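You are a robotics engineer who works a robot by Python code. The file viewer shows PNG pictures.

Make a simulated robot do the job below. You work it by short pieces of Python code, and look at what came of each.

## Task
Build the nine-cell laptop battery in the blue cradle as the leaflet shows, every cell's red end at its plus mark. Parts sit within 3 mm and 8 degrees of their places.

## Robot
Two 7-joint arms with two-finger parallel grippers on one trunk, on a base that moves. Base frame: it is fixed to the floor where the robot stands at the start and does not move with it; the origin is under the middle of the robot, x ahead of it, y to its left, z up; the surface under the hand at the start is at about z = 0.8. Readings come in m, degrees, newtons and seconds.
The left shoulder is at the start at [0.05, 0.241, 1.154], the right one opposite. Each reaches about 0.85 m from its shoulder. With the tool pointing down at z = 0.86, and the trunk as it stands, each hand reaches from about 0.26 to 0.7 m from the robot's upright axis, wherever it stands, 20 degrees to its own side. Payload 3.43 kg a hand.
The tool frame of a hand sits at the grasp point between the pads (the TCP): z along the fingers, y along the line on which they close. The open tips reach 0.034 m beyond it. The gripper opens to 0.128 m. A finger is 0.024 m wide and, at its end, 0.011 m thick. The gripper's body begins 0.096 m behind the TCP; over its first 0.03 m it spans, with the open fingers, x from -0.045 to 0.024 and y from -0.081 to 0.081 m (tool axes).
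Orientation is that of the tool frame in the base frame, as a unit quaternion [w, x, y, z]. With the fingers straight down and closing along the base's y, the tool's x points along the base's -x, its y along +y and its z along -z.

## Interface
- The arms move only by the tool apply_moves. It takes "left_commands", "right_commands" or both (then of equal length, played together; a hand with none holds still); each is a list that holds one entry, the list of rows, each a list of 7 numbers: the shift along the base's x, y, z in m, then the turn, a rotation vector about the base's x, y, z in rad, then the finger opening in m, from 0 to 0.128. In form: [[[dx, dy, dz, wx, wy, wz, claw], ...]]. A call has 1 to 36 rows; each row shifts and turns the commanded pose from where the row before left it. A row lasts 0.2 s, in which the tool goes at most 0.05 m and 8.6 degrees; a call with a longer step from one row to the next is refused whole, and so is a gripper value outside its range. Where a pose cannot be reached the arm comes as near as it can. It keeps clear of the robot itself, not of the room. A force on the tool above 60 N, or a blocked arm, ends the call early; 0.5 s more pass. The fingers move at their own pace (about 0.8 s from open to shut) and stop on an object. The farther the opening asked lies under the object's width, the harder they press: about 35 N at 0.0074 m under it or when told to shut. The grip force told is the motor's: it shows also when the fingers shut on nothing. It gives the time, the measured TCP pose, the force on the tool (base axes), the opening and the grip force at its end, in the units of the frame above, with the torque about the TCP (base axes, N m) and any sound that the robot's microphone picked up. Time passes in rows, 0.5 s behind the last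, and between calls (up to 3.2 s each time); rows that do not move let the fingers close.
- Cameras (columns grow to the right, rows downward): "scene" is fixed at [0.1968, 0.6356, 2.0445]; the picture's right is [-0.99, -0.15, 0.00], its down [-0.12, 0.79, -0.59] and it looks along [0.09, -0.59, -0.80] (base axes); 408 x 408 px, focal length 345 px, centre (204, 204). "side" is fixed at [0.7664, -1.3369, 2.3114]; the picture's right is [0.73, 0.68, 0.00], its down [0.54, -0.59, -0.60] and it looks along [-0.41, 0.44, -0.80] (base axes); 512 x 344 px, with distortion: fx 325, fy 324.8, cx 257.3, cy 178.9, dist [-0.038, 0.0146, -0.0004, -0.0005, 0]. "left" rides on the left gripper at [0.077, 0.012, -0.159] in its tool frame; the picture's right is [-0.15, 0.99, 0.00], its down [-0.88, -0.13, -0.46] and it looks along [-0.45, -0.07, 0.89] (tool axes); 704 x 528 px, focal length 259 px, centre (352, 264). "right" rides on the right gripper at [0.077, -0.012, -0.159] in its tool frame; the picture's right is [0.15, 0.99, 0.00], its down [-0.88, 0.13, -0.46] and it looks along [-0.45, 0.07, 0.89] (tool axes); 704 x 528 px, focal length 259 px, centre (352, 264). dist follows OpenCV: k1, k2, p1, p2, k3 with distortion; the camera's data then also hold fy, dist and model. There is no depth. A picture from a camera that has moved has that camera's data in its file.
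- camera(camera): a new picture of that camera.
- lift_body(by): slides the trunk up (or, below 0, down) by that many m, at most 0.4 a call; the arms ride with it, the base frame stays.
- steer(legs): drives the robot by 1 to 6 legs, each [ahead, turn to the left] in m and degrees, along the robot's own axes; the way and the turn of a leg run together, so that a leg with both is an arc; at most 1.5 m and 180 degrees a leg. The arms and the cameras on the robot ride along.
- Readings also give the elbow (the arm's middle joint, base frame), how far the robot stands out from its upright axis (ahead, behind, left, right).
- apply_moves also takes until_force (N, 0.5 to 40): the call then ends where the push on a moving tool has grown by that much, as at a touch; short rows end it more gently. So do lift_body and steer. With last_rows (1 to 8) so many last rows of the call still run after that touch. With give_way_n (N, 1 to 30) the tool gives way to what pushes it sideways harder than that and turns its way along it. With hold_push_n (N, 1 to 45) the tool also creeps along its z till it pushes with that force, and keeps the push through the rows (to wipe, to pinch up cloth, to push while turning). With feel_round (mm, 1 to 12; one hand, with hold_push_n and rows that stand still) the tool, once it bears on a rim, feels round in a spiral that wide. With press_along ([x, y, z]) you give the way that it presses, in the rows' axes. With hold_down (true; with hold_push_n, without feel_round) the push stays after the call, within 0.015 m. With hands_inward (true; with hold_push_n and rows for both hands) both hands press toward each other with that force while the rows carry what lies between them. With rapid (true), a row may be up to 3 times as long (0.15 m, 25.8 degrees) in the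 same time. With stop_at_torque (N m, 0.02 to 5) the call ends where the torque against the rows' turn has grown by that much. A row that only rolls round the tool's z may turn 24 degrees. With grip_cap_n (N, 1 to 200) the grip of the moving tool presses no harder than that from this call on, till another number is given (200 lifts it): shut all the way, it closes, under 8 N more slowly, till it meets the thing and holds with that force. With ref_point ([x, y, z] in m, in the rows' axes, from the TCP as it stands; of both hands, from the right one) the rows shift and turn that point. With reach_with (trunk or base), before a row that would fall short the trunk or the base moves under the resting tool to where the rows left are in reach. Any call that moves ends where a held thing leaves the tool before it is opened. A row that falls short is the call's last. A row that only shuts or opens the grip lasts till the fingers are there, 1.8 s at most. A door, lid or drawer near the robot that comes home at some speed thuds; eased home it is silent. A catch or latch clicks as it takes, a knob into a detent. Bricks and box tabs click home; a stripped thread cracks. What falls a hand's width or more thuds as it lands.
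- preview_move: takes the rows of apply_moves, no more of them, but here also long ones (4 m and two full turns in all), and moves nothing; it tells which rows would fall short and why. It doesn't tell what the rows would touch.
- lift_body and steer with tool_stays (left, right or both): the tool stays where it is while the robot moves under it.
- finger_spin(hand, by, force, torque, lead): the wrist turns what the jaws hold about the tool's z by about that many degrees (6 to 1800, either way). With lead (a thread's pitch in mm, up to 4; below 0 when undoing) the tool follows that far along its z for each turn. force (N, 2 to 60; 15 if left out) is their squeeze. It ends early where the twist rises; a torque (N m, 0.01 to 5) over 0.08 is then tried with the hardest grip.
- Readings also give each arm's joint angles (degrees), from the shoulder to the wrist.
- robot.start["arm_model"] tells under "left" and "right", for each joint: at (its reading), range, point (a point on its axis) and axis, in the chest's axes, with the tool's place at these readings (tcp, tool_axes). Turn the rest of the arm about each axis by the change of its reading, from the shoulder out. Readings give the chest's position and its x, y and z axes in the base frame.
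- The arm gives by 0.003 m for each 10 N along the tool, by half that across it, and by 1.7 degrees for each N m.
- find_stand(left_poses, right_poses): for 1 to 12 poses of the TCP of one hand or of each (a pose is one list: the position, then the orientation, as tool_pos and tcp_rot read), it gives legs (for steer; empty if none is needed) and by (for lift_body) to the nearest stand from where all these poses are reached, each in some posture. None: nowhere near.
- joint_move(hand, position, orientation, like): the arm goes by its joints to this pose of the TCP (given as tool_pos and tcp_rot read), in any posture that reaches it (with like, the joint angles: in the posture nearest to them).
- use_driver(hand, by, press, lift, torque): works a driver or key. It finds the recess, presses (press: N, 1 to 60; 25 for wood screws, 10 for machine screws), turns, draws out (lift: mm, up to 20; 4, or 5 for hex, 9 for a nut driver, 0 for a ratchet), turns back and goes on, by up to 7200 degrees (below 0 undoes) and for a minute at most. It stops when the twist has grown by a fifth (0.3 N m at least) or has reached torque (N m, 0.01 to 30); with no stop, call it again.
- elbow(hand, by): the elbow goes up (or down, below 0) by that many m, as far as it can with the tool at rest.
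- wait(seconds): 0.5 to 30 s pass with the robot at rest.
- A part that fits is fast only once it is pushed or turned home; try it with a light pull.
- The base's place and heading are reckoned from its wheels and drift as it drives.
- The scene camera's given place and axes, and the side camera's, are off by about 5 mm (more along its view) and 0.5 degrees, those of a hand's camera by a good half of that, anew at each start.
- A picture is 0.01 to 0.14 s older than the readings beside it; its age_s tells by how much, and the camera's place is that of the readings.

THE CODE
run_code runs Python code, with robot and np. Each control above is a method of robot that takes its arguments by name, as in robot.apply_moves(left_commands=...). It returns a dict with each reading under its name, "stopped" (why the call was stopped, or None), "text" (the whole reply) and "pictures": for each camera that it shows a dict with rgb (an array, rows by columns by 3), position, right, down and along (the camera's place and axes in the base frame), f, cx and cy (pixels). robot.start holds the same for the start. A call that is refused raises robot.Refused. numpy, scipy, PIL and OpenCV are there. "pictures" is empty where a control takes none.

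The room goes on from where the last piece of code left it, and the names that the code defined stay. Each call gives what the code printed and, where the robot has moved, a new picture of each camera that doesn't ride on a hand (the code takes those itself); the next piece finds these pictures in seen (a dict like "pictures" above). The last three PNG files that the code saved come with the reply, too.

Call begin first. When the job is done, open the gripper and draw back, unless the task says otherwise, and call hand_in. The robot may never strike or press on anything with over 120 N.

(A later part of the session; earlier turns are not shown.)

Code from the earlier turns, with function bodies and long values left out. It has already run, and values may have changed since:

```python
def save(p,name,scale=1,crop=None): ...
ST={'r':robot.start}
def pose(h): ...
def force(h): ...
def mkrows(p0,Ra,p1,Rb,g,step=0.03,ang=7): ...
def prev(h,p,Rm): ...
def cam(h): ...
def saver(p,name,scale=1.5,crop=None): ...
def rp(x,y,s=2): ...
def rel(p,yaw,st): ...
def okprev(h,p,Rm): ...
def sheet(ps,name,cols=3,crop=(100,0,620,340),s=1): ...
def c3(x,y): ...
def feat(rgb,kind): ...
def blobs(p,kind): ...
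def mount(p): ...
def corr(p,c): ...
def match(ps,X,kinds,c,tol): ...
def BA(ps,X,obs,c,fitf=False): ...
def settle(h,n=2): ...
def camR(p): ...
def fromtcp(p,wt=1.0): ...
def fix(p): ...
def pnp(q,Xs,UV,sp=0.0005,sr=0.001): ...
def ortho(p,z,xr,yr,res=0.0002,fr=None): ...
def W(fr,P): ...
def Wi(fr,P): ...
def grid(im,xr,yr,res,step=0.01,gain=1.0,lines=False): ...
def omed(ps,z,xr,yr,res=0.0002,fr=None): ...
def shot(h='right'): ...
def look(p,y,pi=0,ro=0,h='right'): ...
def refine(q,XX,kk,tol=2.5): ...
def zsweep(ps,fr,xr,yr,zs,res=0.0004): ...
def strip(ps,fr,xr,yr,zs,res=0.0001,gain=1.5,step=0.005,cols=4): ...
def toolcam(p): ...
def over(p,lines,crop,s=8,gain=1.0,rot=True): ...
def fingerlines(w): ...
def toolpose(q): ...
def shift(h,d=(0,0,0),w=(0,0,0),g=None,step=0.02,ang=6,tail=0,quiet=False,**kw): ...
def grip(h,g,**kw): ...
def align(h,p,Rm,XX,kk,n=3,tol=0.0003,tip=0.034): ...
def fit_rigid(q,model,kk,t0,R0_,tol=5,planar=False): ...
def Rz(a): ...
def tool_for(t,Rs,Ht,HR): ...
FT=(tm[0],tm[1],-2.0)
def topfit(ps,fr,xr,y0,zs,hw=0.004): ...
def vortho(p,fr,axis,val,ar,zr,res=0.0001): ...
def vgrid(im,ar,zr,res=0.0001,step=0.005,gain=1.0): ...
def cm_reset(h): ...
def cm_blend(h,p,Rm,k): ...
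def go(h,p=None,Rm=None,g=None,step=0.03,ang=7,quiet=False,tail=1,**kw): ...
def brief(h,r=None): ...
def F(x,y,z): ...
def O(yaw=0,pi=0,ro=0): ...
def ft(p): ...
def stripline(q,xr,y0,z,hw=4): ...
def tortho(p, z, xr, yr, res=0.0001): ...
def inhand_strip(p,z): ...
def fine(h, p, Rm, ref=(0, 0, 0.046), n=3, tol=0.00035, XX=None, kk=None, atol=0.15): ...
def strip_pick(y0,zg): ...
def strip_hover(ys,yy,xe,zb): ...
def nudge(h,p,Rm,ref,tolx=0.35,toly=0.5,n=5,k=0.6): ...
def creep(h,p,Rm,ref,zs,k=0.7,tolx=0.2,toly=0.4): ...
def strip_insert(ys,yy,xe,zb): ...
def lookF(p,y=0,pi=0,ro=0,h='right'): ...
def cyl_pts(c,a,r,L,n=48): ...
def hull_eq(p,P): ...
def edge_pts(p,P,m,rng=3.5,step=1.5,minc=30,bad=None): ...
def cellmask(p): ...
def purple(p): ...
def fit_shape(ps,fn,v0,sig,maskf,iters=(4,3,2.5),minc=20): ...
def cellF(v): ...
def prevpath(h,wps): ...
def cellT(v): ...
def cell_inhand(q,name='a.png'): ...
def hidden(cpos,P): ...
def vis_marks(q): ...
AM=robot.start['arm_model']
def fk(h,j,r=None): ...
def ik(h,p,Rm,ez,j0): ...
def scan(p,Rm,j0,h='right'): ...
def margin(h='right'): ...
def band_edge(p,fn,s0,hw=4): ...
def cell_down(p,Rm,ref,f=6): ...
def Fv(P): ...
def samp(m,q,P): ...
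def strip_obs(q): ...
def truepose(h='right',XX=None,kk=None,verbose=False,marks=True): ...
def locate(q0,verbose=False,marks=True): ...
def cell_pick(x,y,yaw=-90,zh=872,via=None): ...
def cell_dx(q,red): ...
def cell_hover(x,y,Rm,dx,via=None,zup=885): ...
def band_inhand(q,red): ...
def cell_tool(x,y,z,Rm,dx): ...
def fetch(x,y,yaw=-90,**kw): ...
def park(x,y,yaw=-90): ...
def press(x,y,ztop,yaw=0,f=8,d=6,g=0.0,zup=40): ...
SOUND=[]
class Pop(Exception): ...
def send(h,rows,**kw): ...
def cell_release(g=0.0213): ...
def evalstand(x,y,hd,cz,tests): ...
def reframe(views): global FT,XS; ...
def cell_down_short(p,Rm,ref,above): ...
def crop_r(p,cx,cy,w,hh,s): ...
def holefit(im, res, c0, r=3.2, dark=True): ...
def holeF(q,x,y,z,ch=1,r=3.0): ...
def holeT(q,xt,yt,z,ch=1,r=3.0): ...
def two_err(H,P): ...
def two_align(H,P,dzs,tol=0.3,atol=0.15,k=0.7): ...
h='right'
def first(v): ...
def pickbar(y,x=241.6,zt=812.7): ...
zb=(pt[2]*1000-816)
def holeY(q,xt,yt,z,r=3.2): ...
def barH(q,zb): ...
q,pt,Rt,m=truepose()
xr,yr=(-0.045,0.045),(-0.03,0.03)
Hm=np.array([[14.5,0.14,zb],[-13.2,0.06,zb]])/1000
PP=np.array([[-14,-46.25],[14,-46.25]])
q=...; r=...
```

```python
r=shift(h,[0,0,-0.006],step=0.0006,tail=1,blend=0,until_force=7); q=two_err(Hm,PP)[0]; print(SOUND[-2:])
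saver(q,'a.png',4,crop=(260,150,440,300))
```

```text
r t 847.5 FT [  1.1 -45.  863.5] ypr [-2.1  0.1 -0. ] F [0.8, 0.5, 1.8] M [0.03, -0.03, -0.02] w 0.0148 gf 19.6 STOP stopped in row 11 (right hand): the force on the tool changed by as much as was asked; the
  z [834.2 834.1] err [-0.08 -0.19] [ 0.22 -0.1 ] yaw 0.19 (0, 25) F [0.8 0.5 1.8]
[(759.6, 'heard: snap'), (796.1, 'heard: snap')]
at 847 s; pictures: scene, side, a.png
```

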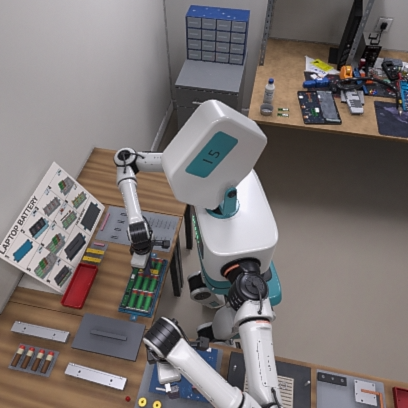

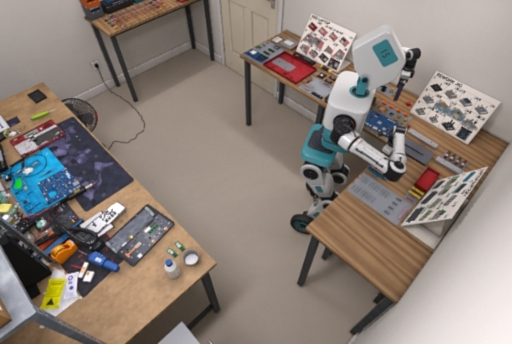

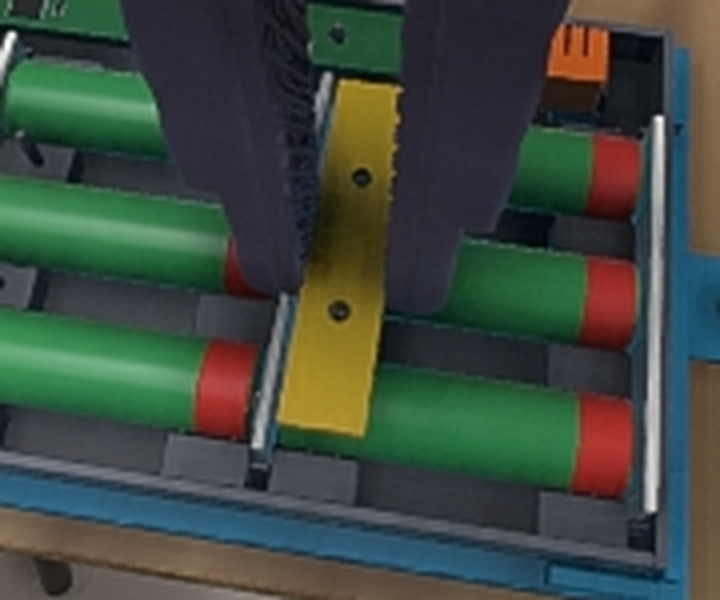

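```python
shift(h,[0,0,0.0008],tail=2,blend=0)
grip(h,0.021)
shift(h,[0,0,0.015],step=0.004,tail=2)
q,pt,Rt,m=truepose(); saver(q,'a.png',4,crop=(260,150,440,300))
print([np.round(holeF(q,x,-46.25,833.2,ch=0)[0],2) for x in (-14,14)])
press(0,-46.25,833.2,f=8,zup=12); print(SOUND[-2:])
q,pt,Rt,m=truepose(); saver(q,'b.png',4,crop=(260,150,440,300))
```

```text
r t 848.1 FT [  0.8 -45.4 864.5] ypr [-2.1  0.2 -0. ] F [0.0, -0.4, -0.4] M [-0.01, -0.02, 0.04] w 0.0148 gf 19.2 
r t 849.7 FT [  1.  -45.4 864.2] ypr [-2.1  0.2 -0. ] F [-0.5, 0.9, -0.5] M [0.01, -0.05, 0.01] w 0.0209 gf 0.1 
r t 851.0 FT [  1.2 -45.5 880.3] ypr [-2.1  0.1 -0. ] F [0.3, -0.5, -1.0] M [0.0, -0.02, 0.01] w 0.0209 gf 0.1 
[array([-13.74, -46.52]), array([ 14.42, -46.59])]
r t 855.6 FT [ -0.2 -46.9 866.3] ypr [-1.9 -0.3  0.1] F [-0.5, -0.6, 0.6] M [-0.04, 0.0, 0.02] w 0.0 gf 5.9 STOP stopped in row 9 (right hand): the force on the tool changed by as much as was asked; the 
  touch z of tips 833.1 [ -0.37 -46.75] (0, 24)
[(759.6, 'heard: snap'), (796.1, 'heard: snap')]
at 857 s; pictures: scene, side, a.png, b.png
```

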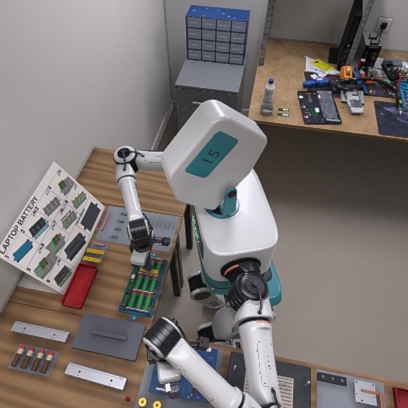

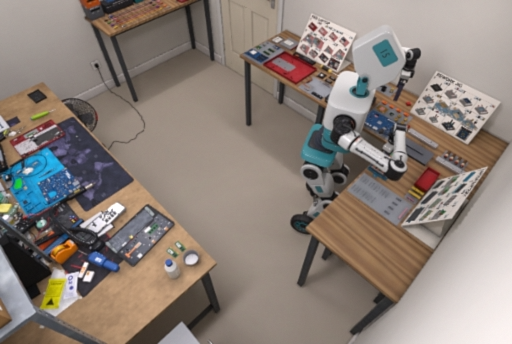

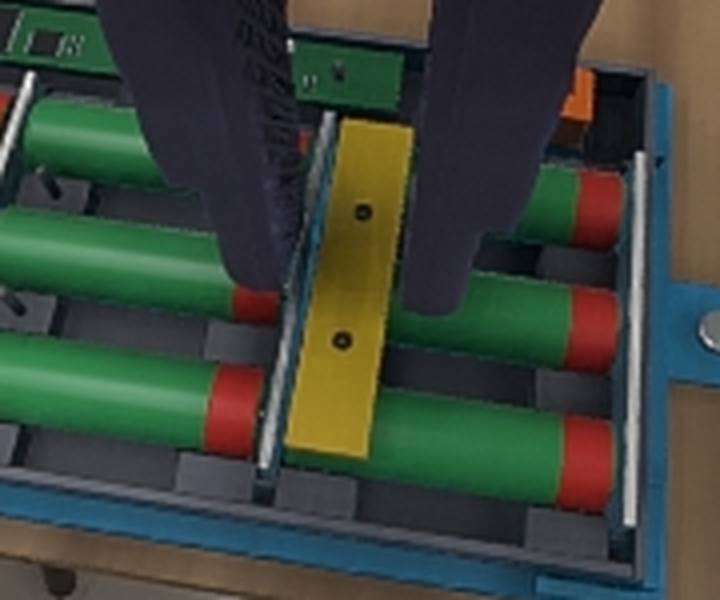

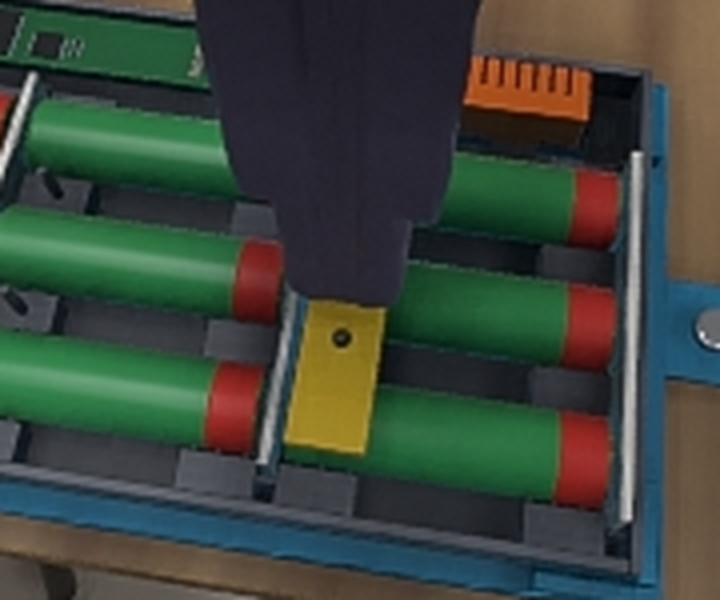

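```python
go(h,F(0,-46.25,833.2+33.6+2.5),O(0),step=0.005,tail=2)
r=shift(h,[0,0,-0.005],step=0.0008,until_force=3)
r=send(h,[[0,0,0,0,0,0,0.0]]*8,hold_push_n=12); brief(h); print(r['text'][-600:]); print(SOUND[-2:])
q,pt,Rt,m=truepose(); print('tips',pt[2]*1000-33.6)
cm_reset(h); shift(h,[0,0,0.015],step=0.005,tail=1)
```

```text
r t 857.7 FT [ -0.6 -46.7 869.5] ypr [-1.9 -0.3  0.1] F [-0.3, -1.4, 0.1] M [-0.02, -0.02, 0.03] w 0.0 gf 5.3 
r t 859.7 FT [  0.4 -46.4 865.9] ypr [-1.9 -0.3  0.1] F [-0.2, -0.4, -0.2] M [0.0, -0.02, 0.01] w 0.0 gf 5.5 STOP stopped in row 7 (right hand): the force on the tool changed by as much as was asked; the 
r t 861.5 FT [  0.3 -46.4 865.8] ypr [-1.9 -0.3  0.1] F [0.4, -1.7, 12.6] M [-0.05, 0.01, -0.02] w 0.0 gf 5.4 
 1.0, 0.001]
right_wrist_force: [0.4, -1.7, 12.6]
right_mean force: [-0.22, -1.88, 11.55]
right_moment: [-0.05, 0.01, -0.02]
right_gripper_width: 0.0
right_finger_force: 5.4
right_joint angles: [83.4, 23.2, -94.9, 119.3, -99.4, 86.5, -61.0]
right_elbow: [0.6123, -0.1993, 1.1231]
right joints allow a turn about the tool's z of: [240.0, -110.0]
trunk travel left (down, up): [-0.33, 0.071]
robot x, y, heading: [0.177, 0.0061, 20.6]
stands out: [0.397, 0.28, 0.612, 0.4]
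chest position: [0.1737, 0.0072, 1.1585]
chest axes: [[0.9375, 0.348, 0.0008], [-0.348, 0.9375, 0.0001], [-0.0007, -0.0004, 1.0]]
[(759.6, 'heard: snap'), (796.1, 'heard: snap')]
tips 833.0354332586232
!! off by [-0.0011 -0.0001 -0.0051]
r t 862.5 FT [ -0.8 -46.5 875.7] ypr [-1.9 -0.3  0. ] F [0.0, 0.6, 0.9] M [0.01, 0.06, 0.02] w 0.0 gf 5.8
at 862 s; pictures: scene, side
```

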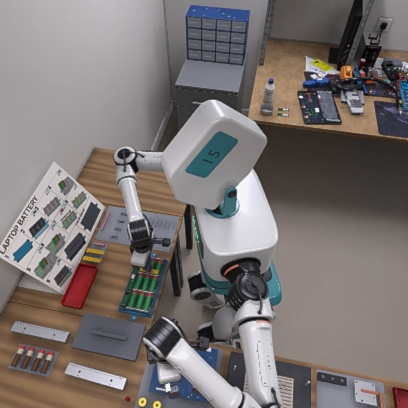

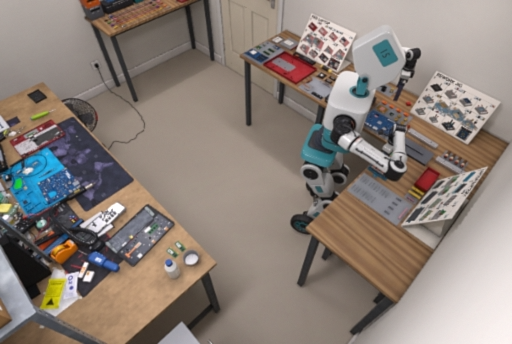

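```python
cm_reset(h)
go(h,F(0,-46,905),O(0),quiet=True); go(h,F(130,-80,905),O(0),g=0.024,quiet=True); go(h,F(241.6,-94.2,890),O(0),quiet=True)
q=pickbar(-94.2,zt=813.0); saver(q,'a.png',3,crop=(230,150,480,330))
```

```text
r t 867.6 FT [241.8 -95.4 868. ] ypr [-2.1  0.1  0.1] F [0.7, 0.7, -0.1] M [0.0, 0.01, 0.0] w 0.024 gf 0.1 
holes [228.57 -92.87] [256.49 -92.84] tip [242.02 -93.51 820.16] e [0.51 0.66]
r t 869.8 FT [242.8 -94.5 849.7] ypr [-1.9  0.2  0.2] F [0.4, 0.3, 0.9] M [0.0, -0.01, 0.03] w 0.024 gf 0.1 
holes [228.11 -94.15] [256.07 -94.15] tip [242.61 -93.92 816.12] e [-0.52 -0.23]
r t 870.7 FT [242.6 -93.9 846.8] ypr [-1.9  0.2  0.2] F [-0.7, 0.5, 0.0] M [0.0, 0.0, 0.03] w 0.024 gf 0.0 
holes [228.39 -93.75] [256.27 -93.66] tip [242.92 -93.59 813.53] e [-0.59 -0.12]
r t 871.4 FT [241.8 -93.1 847.3] ypr [-1.8  0.1  0.2] F [0.5, 0.4, -0.7] M [0.0, -0.02, 0.0] w 0.024 gf 0.0 
tips [241.76 -93.18 812.96]
at 871 s; pictures: scene, side, a.png
```

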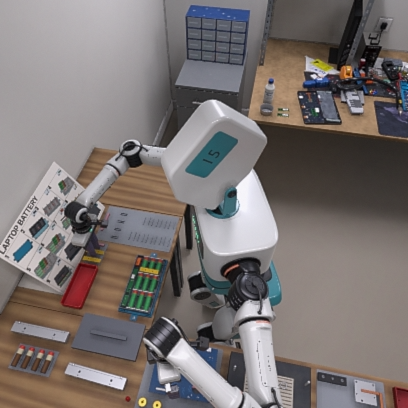

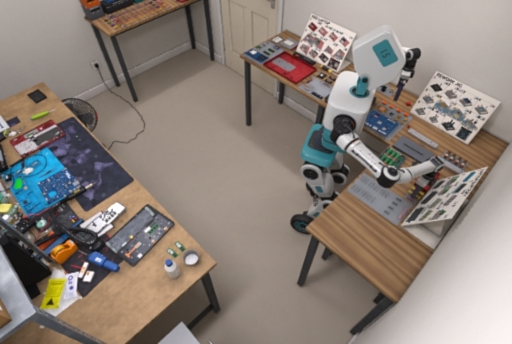

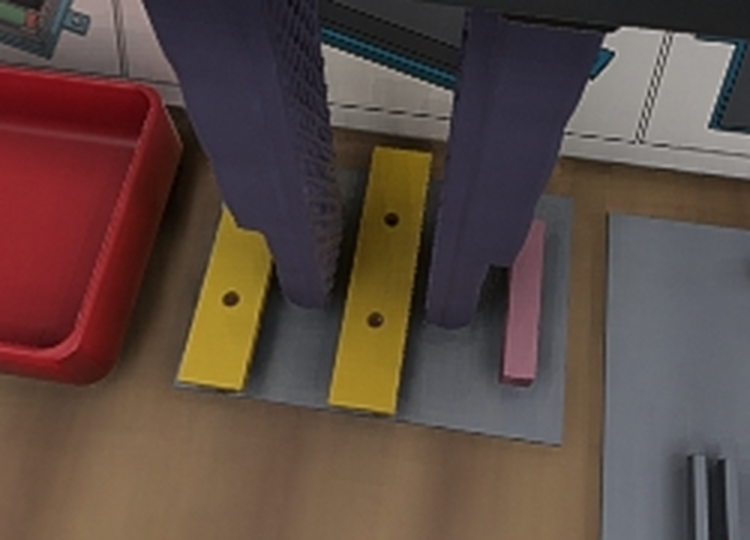

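```python
def takebar(yp):
    global Hm,PP,zb
    grip(h,0.0,grip_cap_n=20)
    q=shot(h); pt,Rt=toolpose(q); zb=(pt[2]*1000-816); print('tips',pt[2]*1000-33.6,'bar top tool z',zb)
    shift(h,[0,0,0.012],step=0.004,quiet=True); shift(h,[-0.01,0,0.035],step=0.01,tail=2)
    H1=barH(shot(h),zb)
    go(h,F(120,(yp-90)/2,905),O(0),quiet=True); go(h,F(0.3,yp,888),O(0),tail=2); margin()
    H2=barH(shot(h),zb); Hm=(H1+H2)/2/1000
    PP=np.array([[-14,yp],[14,yp]])
    q,e=two_align(Hm,PP,[-8,-5,-3,0,0]); return q
q=takebar(24.2); saver(q,'a.png',4,crop=(260,150,440,300))
```

```text
r t 873.4 FT [241.9 -93.3 847.2] ypr [-1.9  0.2  0.1] F [-0.4, -0.6, 0.3] M [-0.02, 0.0, 0.01] w 0.015 gf 21.1 
tips 812.8520166666407 bar top tool z 30.452016666640702
r t 875.6 FT [231.9 -95.  893.3] ypr [-1.9  0.2  0.1] F [0.0, 0.5, 0.3] M [0.0, -0.01, -0.02] w 0.015 gf 20.6 
 hole [13.72  0.16] d 3.60
 hole [-14.3    0.09] d 4.00
 spacing 28.02
r t 878.7 FT [  0.2  23.6 887.7] ypr [-1.9  0.2  0.1] F [0.6, -0.8, 0.1] M [0.02, 0.01, 0.0] w 0.015 gf 20.7 
 joints [ 84.9  11.3 -91.4 105.3 -95.3  88.8 -63.5] margin 26 at j6 elbow [0.6073, -0.1349, 1.1315]
 hole [13.34  0.26] d 3.79
 hole [-14.56   0.2 ] d 3.63
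 spacing 27.89
  z [858.2 858.1] err [-1.15  0.88] [-1.1   0.93] yaw 0.10 (0, 25) F [ 0.6 -0.8  0.1]
  z [850.  849.9] err [-0.62 -0.47] [-0.57 -0.39] yaw 0.16 (0, 16) F [-0.6  0.4  0.5]
  z [844.6 844.5] err [ 0.48 -0.2 ] [ 0.52 -0.14] yaw 0.12 (0, 16) F [-0.2  0.  -0.8]
  z [841.5 841.4] err [-0.76 -0.35] [-0.72 -0.27] yaw 0.16 (0, 16) F [-0.1  0.1  0.7]
  z [841.6 841.5] err [ 0.32 -0.15] [ 0.36 -0.07] yaw 0.16 (0, 14) F [ 0.1 -0.3  0.5]
  z [841.5 841.4] err [0.45 0.03] [ 0.5  -0.15] yaw -0.37 (0, 14) F [-0.4  0.   0.9]
at 883 s; pictures: scene, side, a.png
```

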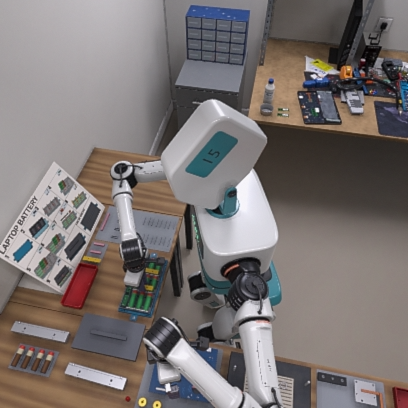

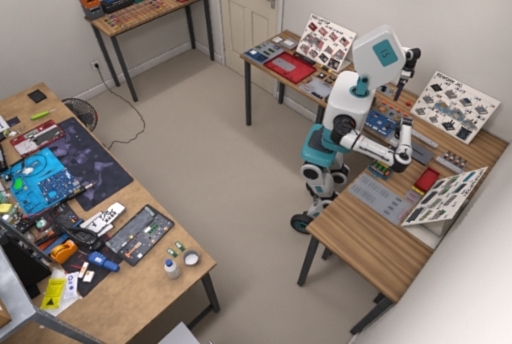

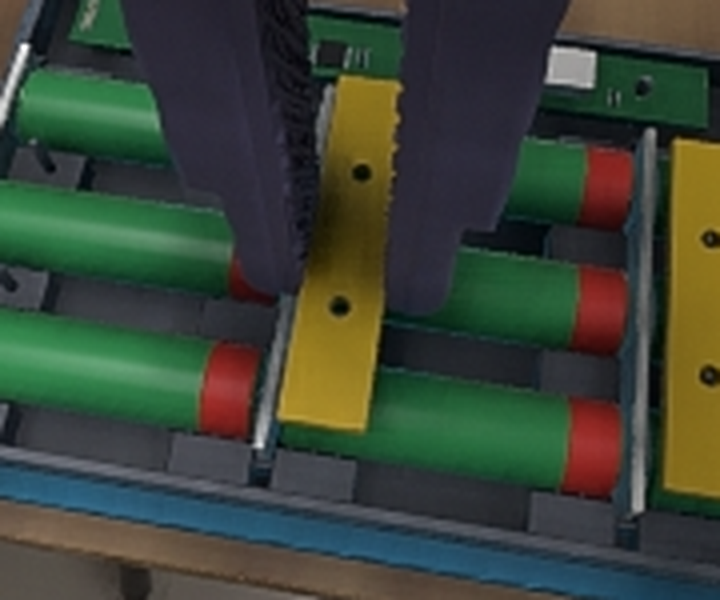

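```python
def lowerbar():
    r=shift(h,[0,0,-0.002],step=0.0008,tail=1,blend=0,until_force=4); q=two_err(Hm,PP)[0]
    if not r['stopped']:
        r=shift(h,[0,0,-0.003],step=0.0006,tail=1,blend=0,until_force=4); q=two_err(Hm,PP)[0]
    if not r['stopped']:
        r=shift(h,[0,0,-0.006],step=0.0006,tail=1,blend=0,until_force=7); q=two_err(Hm,PP)[0]
    print(SOUND[-1:]); return q
q=lowerbar(); saver(q,'a.png',4,crop=(260,150,440,300))
```

```text
r t 883.7 FT [ -0.6  25.2 869.4] ypr [-1.5  0.2  0.1] F [0.0, -0.8, -0.6] M [-0.01, -0.03, -0.01] w 0.015 gf 20.5 
  z [839.5 839.4] err [0.26 0.03] [ 0.3  -0.13] yaw -0.33 (0, 16) F [ 0.  -0.8 -0.6]
r t 885.3 FT [ -0.7  24.  866.6] ypr [-1.5  0.2  0.1] F [-0.1, 0.0, -0.2] M [-0.01, 0.03, -0.01] w 0.015 gf 20.6 
  z [836.3 836.2] err [0.14 0.22] [0.19 0.04] yaw -0.37 (0, 17) F [-0.1  0.  -0.2]
r t 887.9 FT [ -0.5  25.1 863. ] ypr [-1.5  0.1  0.1] F [-0.2, -0.9, 4.8] M [0.0, 0.03, -0.02] w 0.015 gf 20.5 
  z [832.9 832.8] err [ 0.28 -0.04] [ 0.33 -0.21] yaw -0.35 (0, 16) F [-0.2 -0.9  4.8]
[(796.1, 'heard: snap')]
at 888 s; pictures: scene, side, a.png
```

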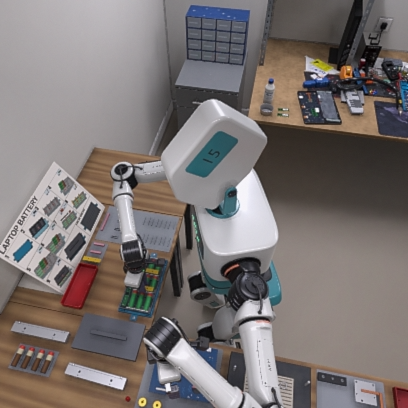

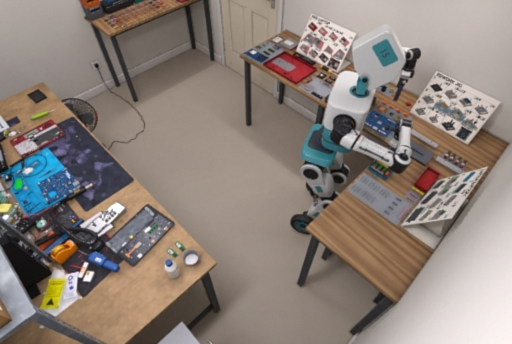

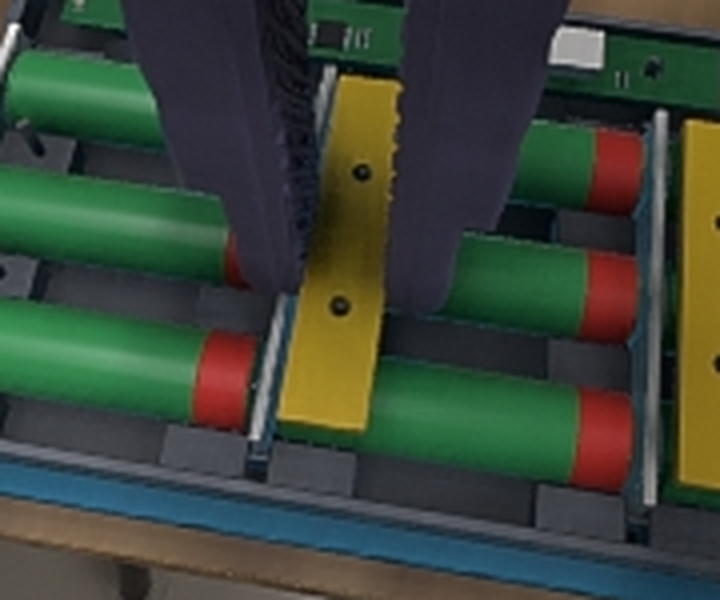

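```python
def relbar():
    for i in range(6):
        q,pt,Rt,m=truepose(); tz=pt[2]*1000-33.6; print(' tips %.2f'%tz,force(h))
        if tz>830.1 and force(h)[2]<1.5: break
        shift(h,[0,0,0.0008+max(0,force(h)[2])*0.0003],tail=2,blend=0,quiet=True)
    grip(h,0.021)
    shift(h,[0,0,0.015],step=0.004,tail=2)
    q,pt,Rt,m=truepose(); print([np.round(holeF(q,x,PP[0,1],833.2,ch=0)[0],2) for x in (-14,14)]); return q
q=relbar(); saver(q,'a.png',4,crop=(260,150,440,300))
go(h,F(0,24,905),O(0),quiet=True); go(h,F(130,-30,905),O(0),g=0.024,quiet=True); go(h,F(241.6,-57.3,890),O(0),quiet=True)
q=pickbar(-57.3,zt=813.0); saver(q,'b.png',3,crop=(230,150,480,330))
```

```text
tips 829.70 [-0.2 -0.9  4.8]
 tips 829.80 [-0.5  0.   0.4]
 tips 830.79 [-0.4 -0.5 -0.9]
r t 890.7 FT [ -1.3  25.2 864.2] ypr [-1.5  0.2 -0. ] F [0.1, -0.8, 0.4] M [-0.03, -0.03, 0.0] w 0.0208 gf 0.0 
r t 892.0 FT [ -1.5  24.1 880.3] ypr [-1.5  0.2 -0. ] F [-0.2, -1.1, 0.0] M [-0.02, 0.01, -0.03] w 0.0208 gf 0.0 
[array([-14.19,  24.13]), array([13.75, 24.41])]
r t 897.0 FT [241.7 -56.8 868.5] ypr [-1.9 -0.  -0.1] F [0.1, -0.2, 0.1] M [0.0, 0.01, -0.03] w 0.0238 gf 0.1 
holes [228.73 -56.85] [256.59 -56.87] tip [242.9  -56.95 819.97] e [-0.24  0.09]
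r t 899.0 FT [242.2 -57.6 850.4] ypr [-1.9 -0.  -0.1] F [0.3, 0.8, -0.4] M [0.02, -0.04, -0.04] w 0.0238 gf 0.1 
holes [228.27 -57.45] [256.23 -57.37] tip [242.13 -57.39 816.95] e [ 0.12 -0.02]
r t 899.9 FT [242.1 -56.7 846. ] ypr [-1.9 -0.  -0.1] F [-0.1, -0.1, -0.2] M [0.01, 0.01, -0.01] w 0.0238 gf 0.1 
holes [228.4  -56.47] [256.32 -56.45] tip [242.34 -56.44 812.91] e [ 0.02 -0.02]
tips [242.34 -56.44 812.91]
at 900 s; pictures: scene, side, a.png, b.png
```

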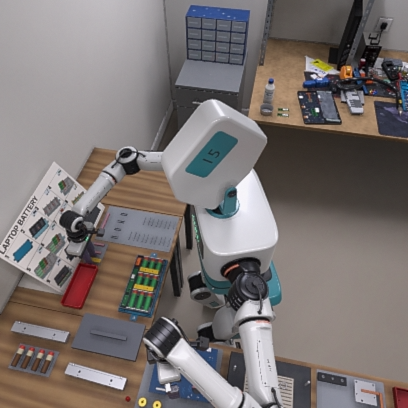

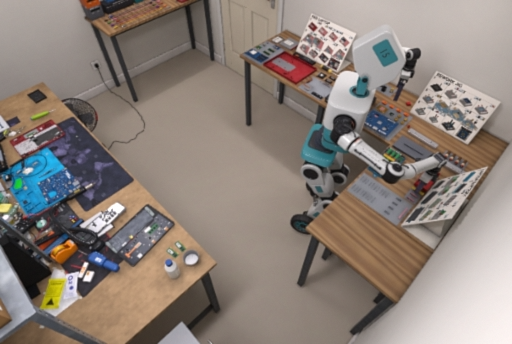

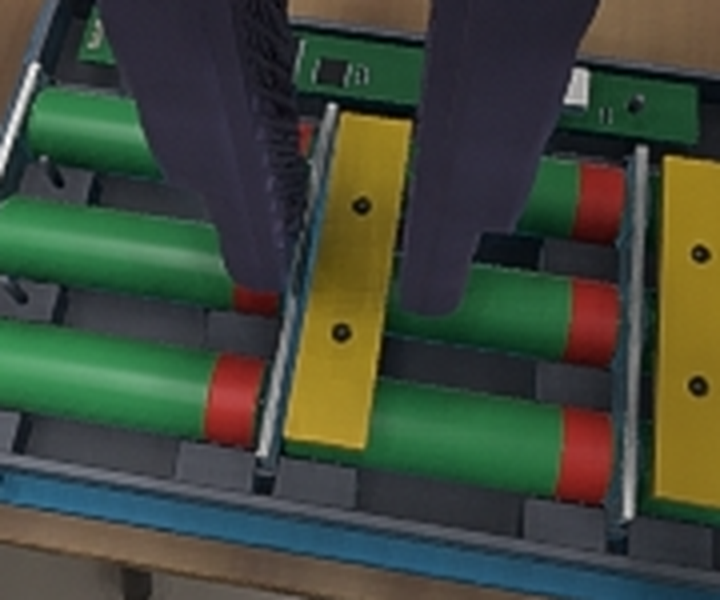

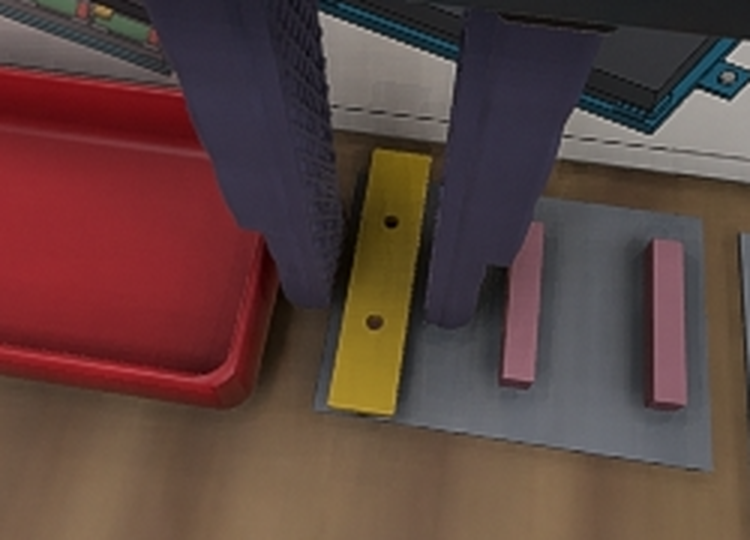

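```python
q=takebar(94.6); saver(q,'a.png',4,crop=(260,150,440,300))
```

```text
r t 901.5 FT [242.1 -56.8 845.9] ypr [-1.9 -0.  -0.1] F [0.0, -0.2, -0.6] M [0.0, 0.04, 0.02] w 0.015 gf 20.2 
tips 812.7988453384365 bar top tool z 30.39884533843656
r t 903.7 FT [231.9 -58.3 894. ] ypr [-1.9 -0.  -0.1] F [0.3, 0.5, 0.3] M [0.0, -0.02, 0.02] w 0.015 gf 20.6 
 hole [14.14  0.15] d 3.71
 hole [-13.68   0.06] d 3.89
 spacing 27.83
r t 907.1 FT [ -0.3  94.5 888.9] ypr [-1.9 -0.1  0.1] F [0.7, 0.5, -0.4] M [-0.02, 0.02, 0.02] w 0.015 gf 20.8 
 joints [ 85.   -1.2 -91.   88.4 -95.   88.8 -68. ] margin 22 at j2 elbow [0.5854, -0.0733, 1.1317]
 hole [14.    0.08] d 3.66
 hole [-13.88   0.08] d 3.84
 spacing 27.88
  z [857.4 857.4] err [-0.3   0.15] [-0.15  0.2 ] yaw 0.10 (0, 17) F [ 0.7  0.5 -0.4]
  z [848.9 848.9] err [-0.01 -0.26] [ 0.14 -0.22] yaw 0.08 (0, 19) F [ 0.4  0.1 -0.6]
  z [844.3 844.3] err [ 0.38 -0.34] [ 0.53 -0.3 ] yaw 0.08 (0, 15) F [-0.6 -0.6 -0.2]
  z [841.  841.1] err [-0.66 -0.48] [-0.51 -0.44] yaw 0.08 (0, 17) F [0.  0.4 0.2]
  z [841. 841.] err [-0.73  0.53] [-0.58  0.56] yaw 0.06 (0, 16) F [-0.5 -0.5 -0.5]
  z [841.1 841.1] err [-0.11  0.  ] [0.03 0.04] yaw 0.08 (0, 15) F [-1.2 -0.9 -0.3]
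at 911 s; pictures: scene, side, a.png
```

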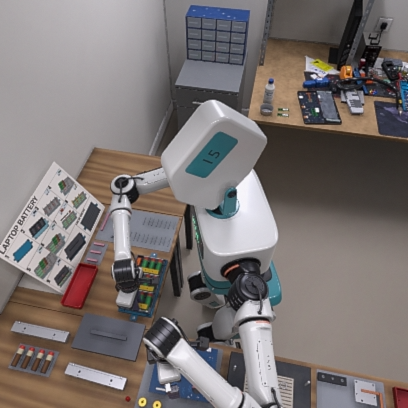

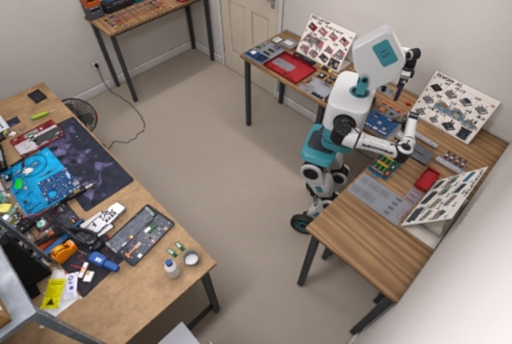

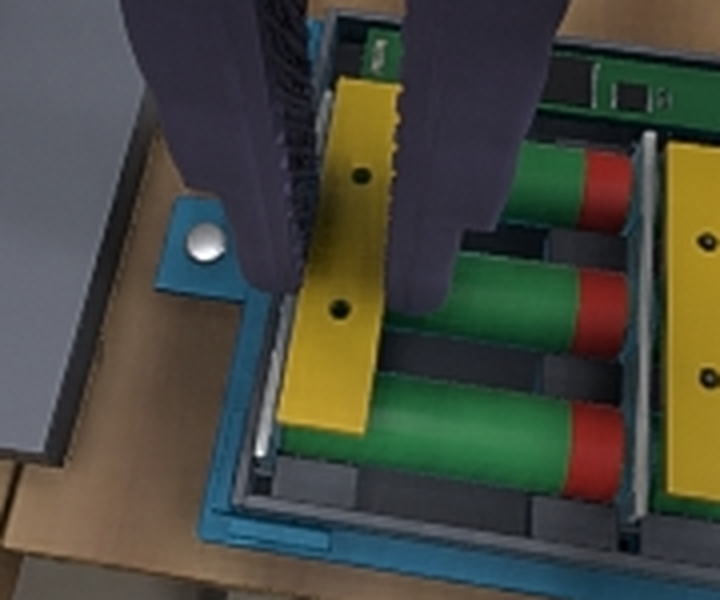

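```python
q=lowerbar(); saver(q,'a.png',4,crop=(260,150,440,300))
```

```text
r t 912.0 FT [ -1.2  95.5 870.7] ypr [-1.9 -0.1  0.1] F [-0.2, -0.9, 0.2] M [0.03, -0.01, 0.01] w 0.015 gf 20.3 
  z [839.4 839.5] err [ 0.01 -0.11] [ 0.15 -0.09] yaw 0.04 (0, 15) F [-0.2 -0.9  0.2]
r t 913.6 FT [  0.7  94.4 867.5] ypr [-1.9  0.   0.1] F [0.4, -0.9, -0.5] M [-0.01, 0.01, 0.0] w 0.015 gf 20.4 
  z [836.1 836.1] err [-0.17  0.12] [-0.02  0.14] yaw 0.04 (0, 13) F [ 0.4 -0.9 -0.5]
r t 916.2 FT [ -0.1  95.3 863.3] ypr [-1.9  0.   0.2] F [0.6, -1.0, 3.7] M [-0.02, 0.06, 0.03] w 0.015 gf 20.7 
  z [833. 833.] err [-0.24  0.25] [-0.1   0.29] yaw 0.08 (0, 15) F [ 0.6 -1.   3.7]
[(796.1, 'heard: snap')]
at 916 s; pictures: scene, side, a.png
```

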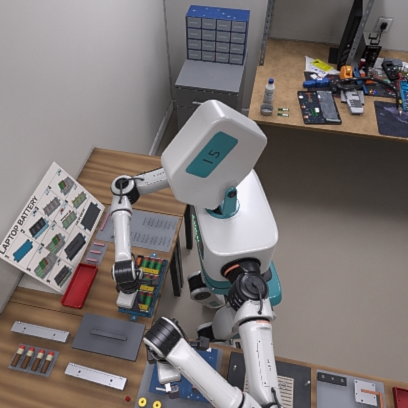

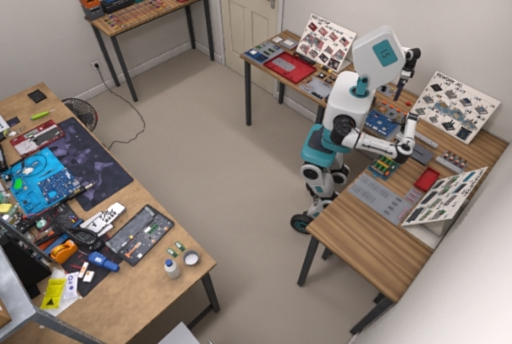

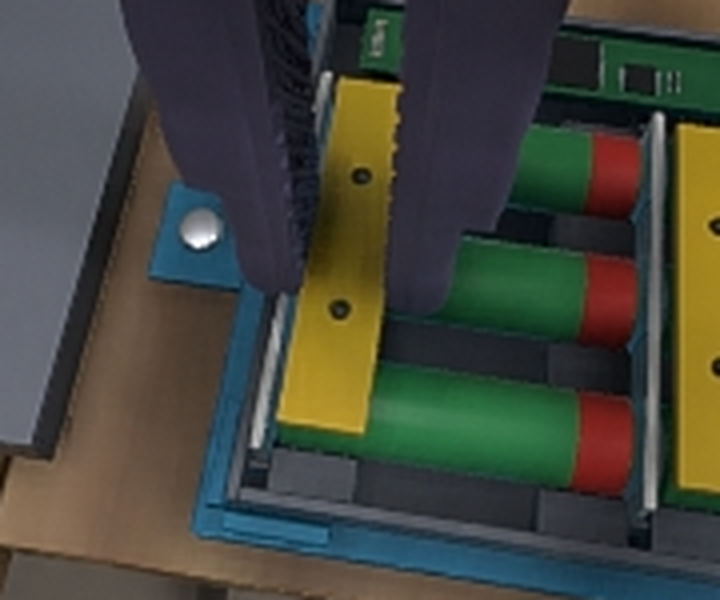

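```python
q=relbar(); saver(q,'a.png',4,crop=(260,150,440,300))
def firm(x,y,ztop,f,yaw=0):
    go(h,F(x,y,ztop+33.6+12),O(yaw),g=0.0,quiet=True,tail=4)
    go(h,F(x,y,ztop+33.6+2.5),O(yaw),step=0.005,tail=2,quiet=True)
    r=shift(h,[0,0,-0.006],step=0.0008,until_force=3,quiet=True)
    r=send(h,[[0,0,0,0,0,0,0.0]]*9,hold_push_n=f); brief(h); print(SOUND[-1:])
    q,pt,Rt,m=truepose(); print('tips %.2f'%(pt[2]*1000-33.6))
    shift(h,[0,0,0.02],step=0.005,tail=1,quiet=True); cm_reset(h)
firm(0,94.6,833.2,20)
```

```text
tips 829.79 [ 0.6 -1.   3.7]
 tips 829.84 [ 0.2 -0.9  3.2]
 tips 830.83 [-0.6  0.5 -0.3]
r t 919.4 FT [ -1.1  95.8 864.4] ypr [-1.9 -0.1  0.1] F [-0.2, 0.7, -0.2] M [0.01, 0.0, 0.0] w 0.0213 gf 0.2 
r t 920.7 FT [ -0.5  94.7 880.3] ypr [-1.9 -0.1  0.1] F [0.0, -0.1, -0.4] M [0.01, 0.01, -0.01] w 0.0213 gf 0.1 
[array([-13.6 ,  94.48]), array([14.22, 94.51])]
r t 925.2 FT [  0.2  94.6 866.8] ypr [-2.1 -0.1  0.1] F [-0.2, -0.2, 0.9] M [-0.01, 0.03, -0.01] w 0.0 gf 7.5 STOP stopped in row 8 (right hand): the force on the tool changed by as much as was asked; the 
r t 927.2 FT [  0.2  94.6 866.7] ypr [-1.8 -0.2  0.1] F [0.2, -3.3, 19.8] M [-0.13, 0.03, -0.02] w 0.0 gf 6.8 
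[(796.1, 'heard: snap')]
tips 832.19
!! off by [ 0.0004  0.0003 -0.0103]
at 929 s; pictures: scene, side, a.png
```

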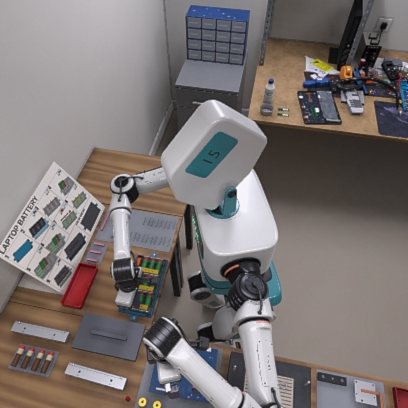

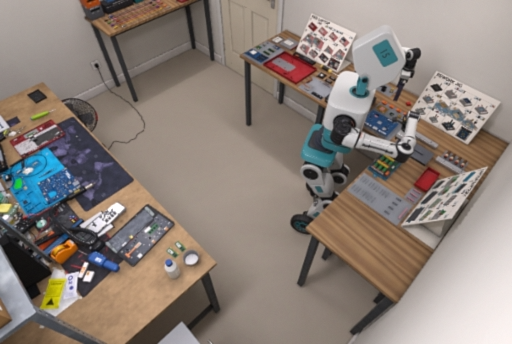

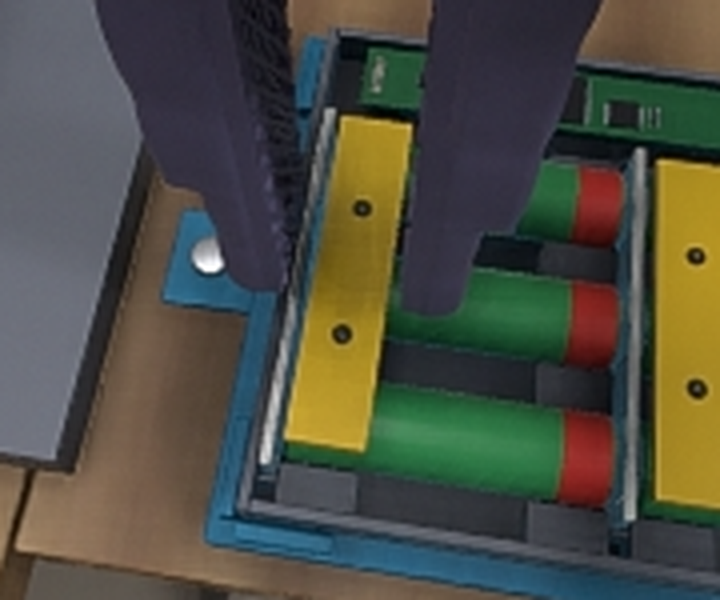

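```python
go(h,F(0,94,920),O(0),g=0.128,quiet=True)
AV=[lookF(p,0) for p in [(20,60,920),(60,0,920),(60,-60,920),(110,20,920)]]
AV=[locate(q)[0] for q in AV if q is not None]
xr,yr=(-0.07,0.09),(-0.14,0.14)
save(grid(omed(AV,0.8312,xr,yr,0.00022,FT),xr,yr,0.00022,gain=1.2),'a.png')
print(AM['right']['range'])
for p,y in [((65,150,920),0),((65,190,920),0),((65,225,920),0),((65,225,870),0)]:
    print(p,y,prevpath(h,[(F(*p),O(y))])[:400])
print(pose('left')[0],ST['r']['left_elbow'])
```

```text
[[-66.0, 170.0], [-23.0, 147.0], [-147.0, 147.0], [2.0, 144.0], [-164.0, 164.0], [-115.0, 115.0], [-172.0, 172.0]]
(65, 150, 920) 0 every row is in reach
(65, 190, 920) 0 right hand would fall short: row 1 (row 1: the arm would meet the robot's body; short by 0.01 m and 0.0 degrees; no clear posture reaches the last pose from here; it does with the base 0.1 m ahead and 0.0 to the left; it does with the tool turned by [11.0, 10.0, 0.0] degrees about the base axes; with reach_with the robot looks for a place from which the rows are in reach)
(65, 225, 920) 0 right hand would fall short: row 1 (row 1: the arm would meet the robot's body; short by 0.046 m and 0.0 degrees; no clear posture reaches the last pose from here; it does with the tool turned by [15.0, -1.0, 0.0] degrees about the base axes; with reach_with the robot looks for a place from which the rows are in reach)
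(65, 225, 870) 0 right hand would fall short: row 1 (row 1: the arm would meet the robot's body; short by 0.049 m and 0.0 degrees; no clear posture reaches the last pose from here; it does with the tool turned by [15.0, -1.0, 0.0] degrees about the base axes; with reach_with the robot looks for a place from which the rows are in reach)
[0.312  0.4394 1.0727] [0.07, 0.5489, 1.1779]
at 934 s; pictures: scene, side, a.png
```

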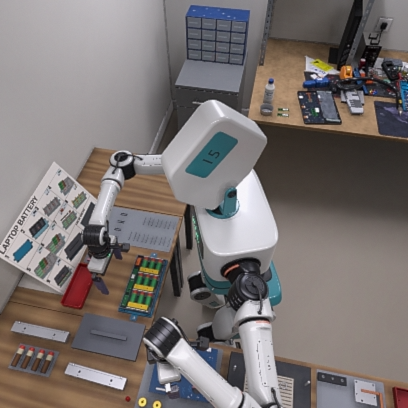

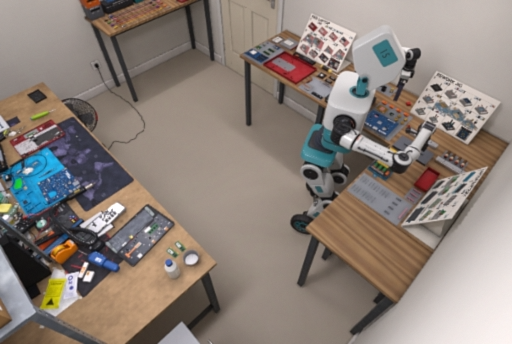

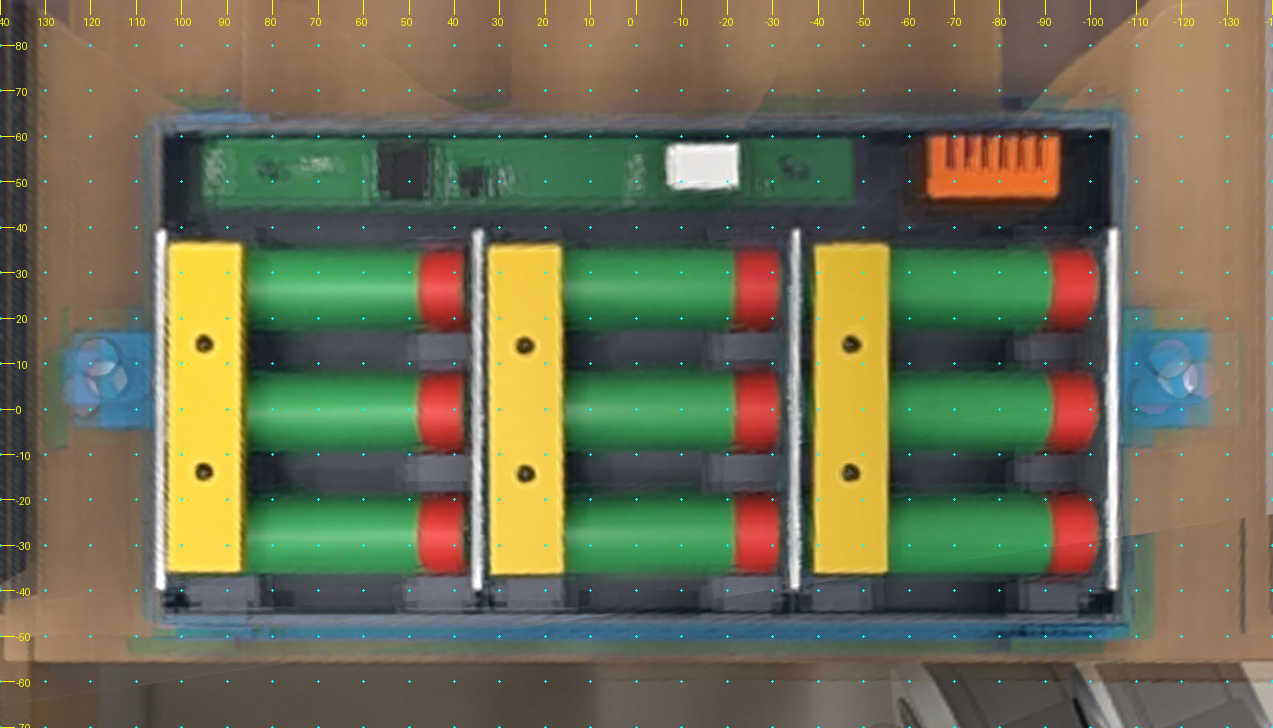

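```python
LV=[]
for p,y,pi,ro in [((140,130,940),0,0,0),((170,175,940),0,0,10),((110,200,940),0,0,12),((50,200,940),0,0,15),((50,140,930),0,0,15),((110,130,900),0,0,20)]:
    q=lookF(p,y,pi,ro)
    if q is not None: LV.append(q); margin()
print(len(LV))
saver(LV[0],'a.png',1.5); saver(LV[-1],'b.png',1.5); saver(LV[len(LV)//2],'c.png',1.5)
```

```text
joints [ 90.6  -7.  -87.2  52.7 -91.2  92.8 -98. ] margin 16 at j2 elbow [0.573, -0.0432, 1.16]
 joints [  89.3  -10.4  -84.5   41.5  -92.    83.7 -106. ] margin 13 at j2 elbow [0.5616, -0.0272, 1.1572]
 joints [ 88.9 -11.2 -85.1  51.8 -93.   81.7 -94.7] margin 12 at j2 elbow [0.5605, -0.0246, 1.157]
 joints [ 88.3  -7.8 -85.9  68.8 -95.5  78.9 -80.8] margin 15 at j2 elbow [0.5701, -0.0386, 1.1512]
 joints [ 87.1   4.  -86.9  86.3 -97.   78.2 -75.1] margin 27 at j2 elbow [0.5972, -0.0924, 1.1453]
 joints [ 82.7  10.6 -87.1  83.2 -98.9  70.8 -85. ] margin 34 at j2 elbow [0.6033, -0.1273, 1.1201]
6
at 942 s; pictures: scene, side, a.png, b.png, c.png
```

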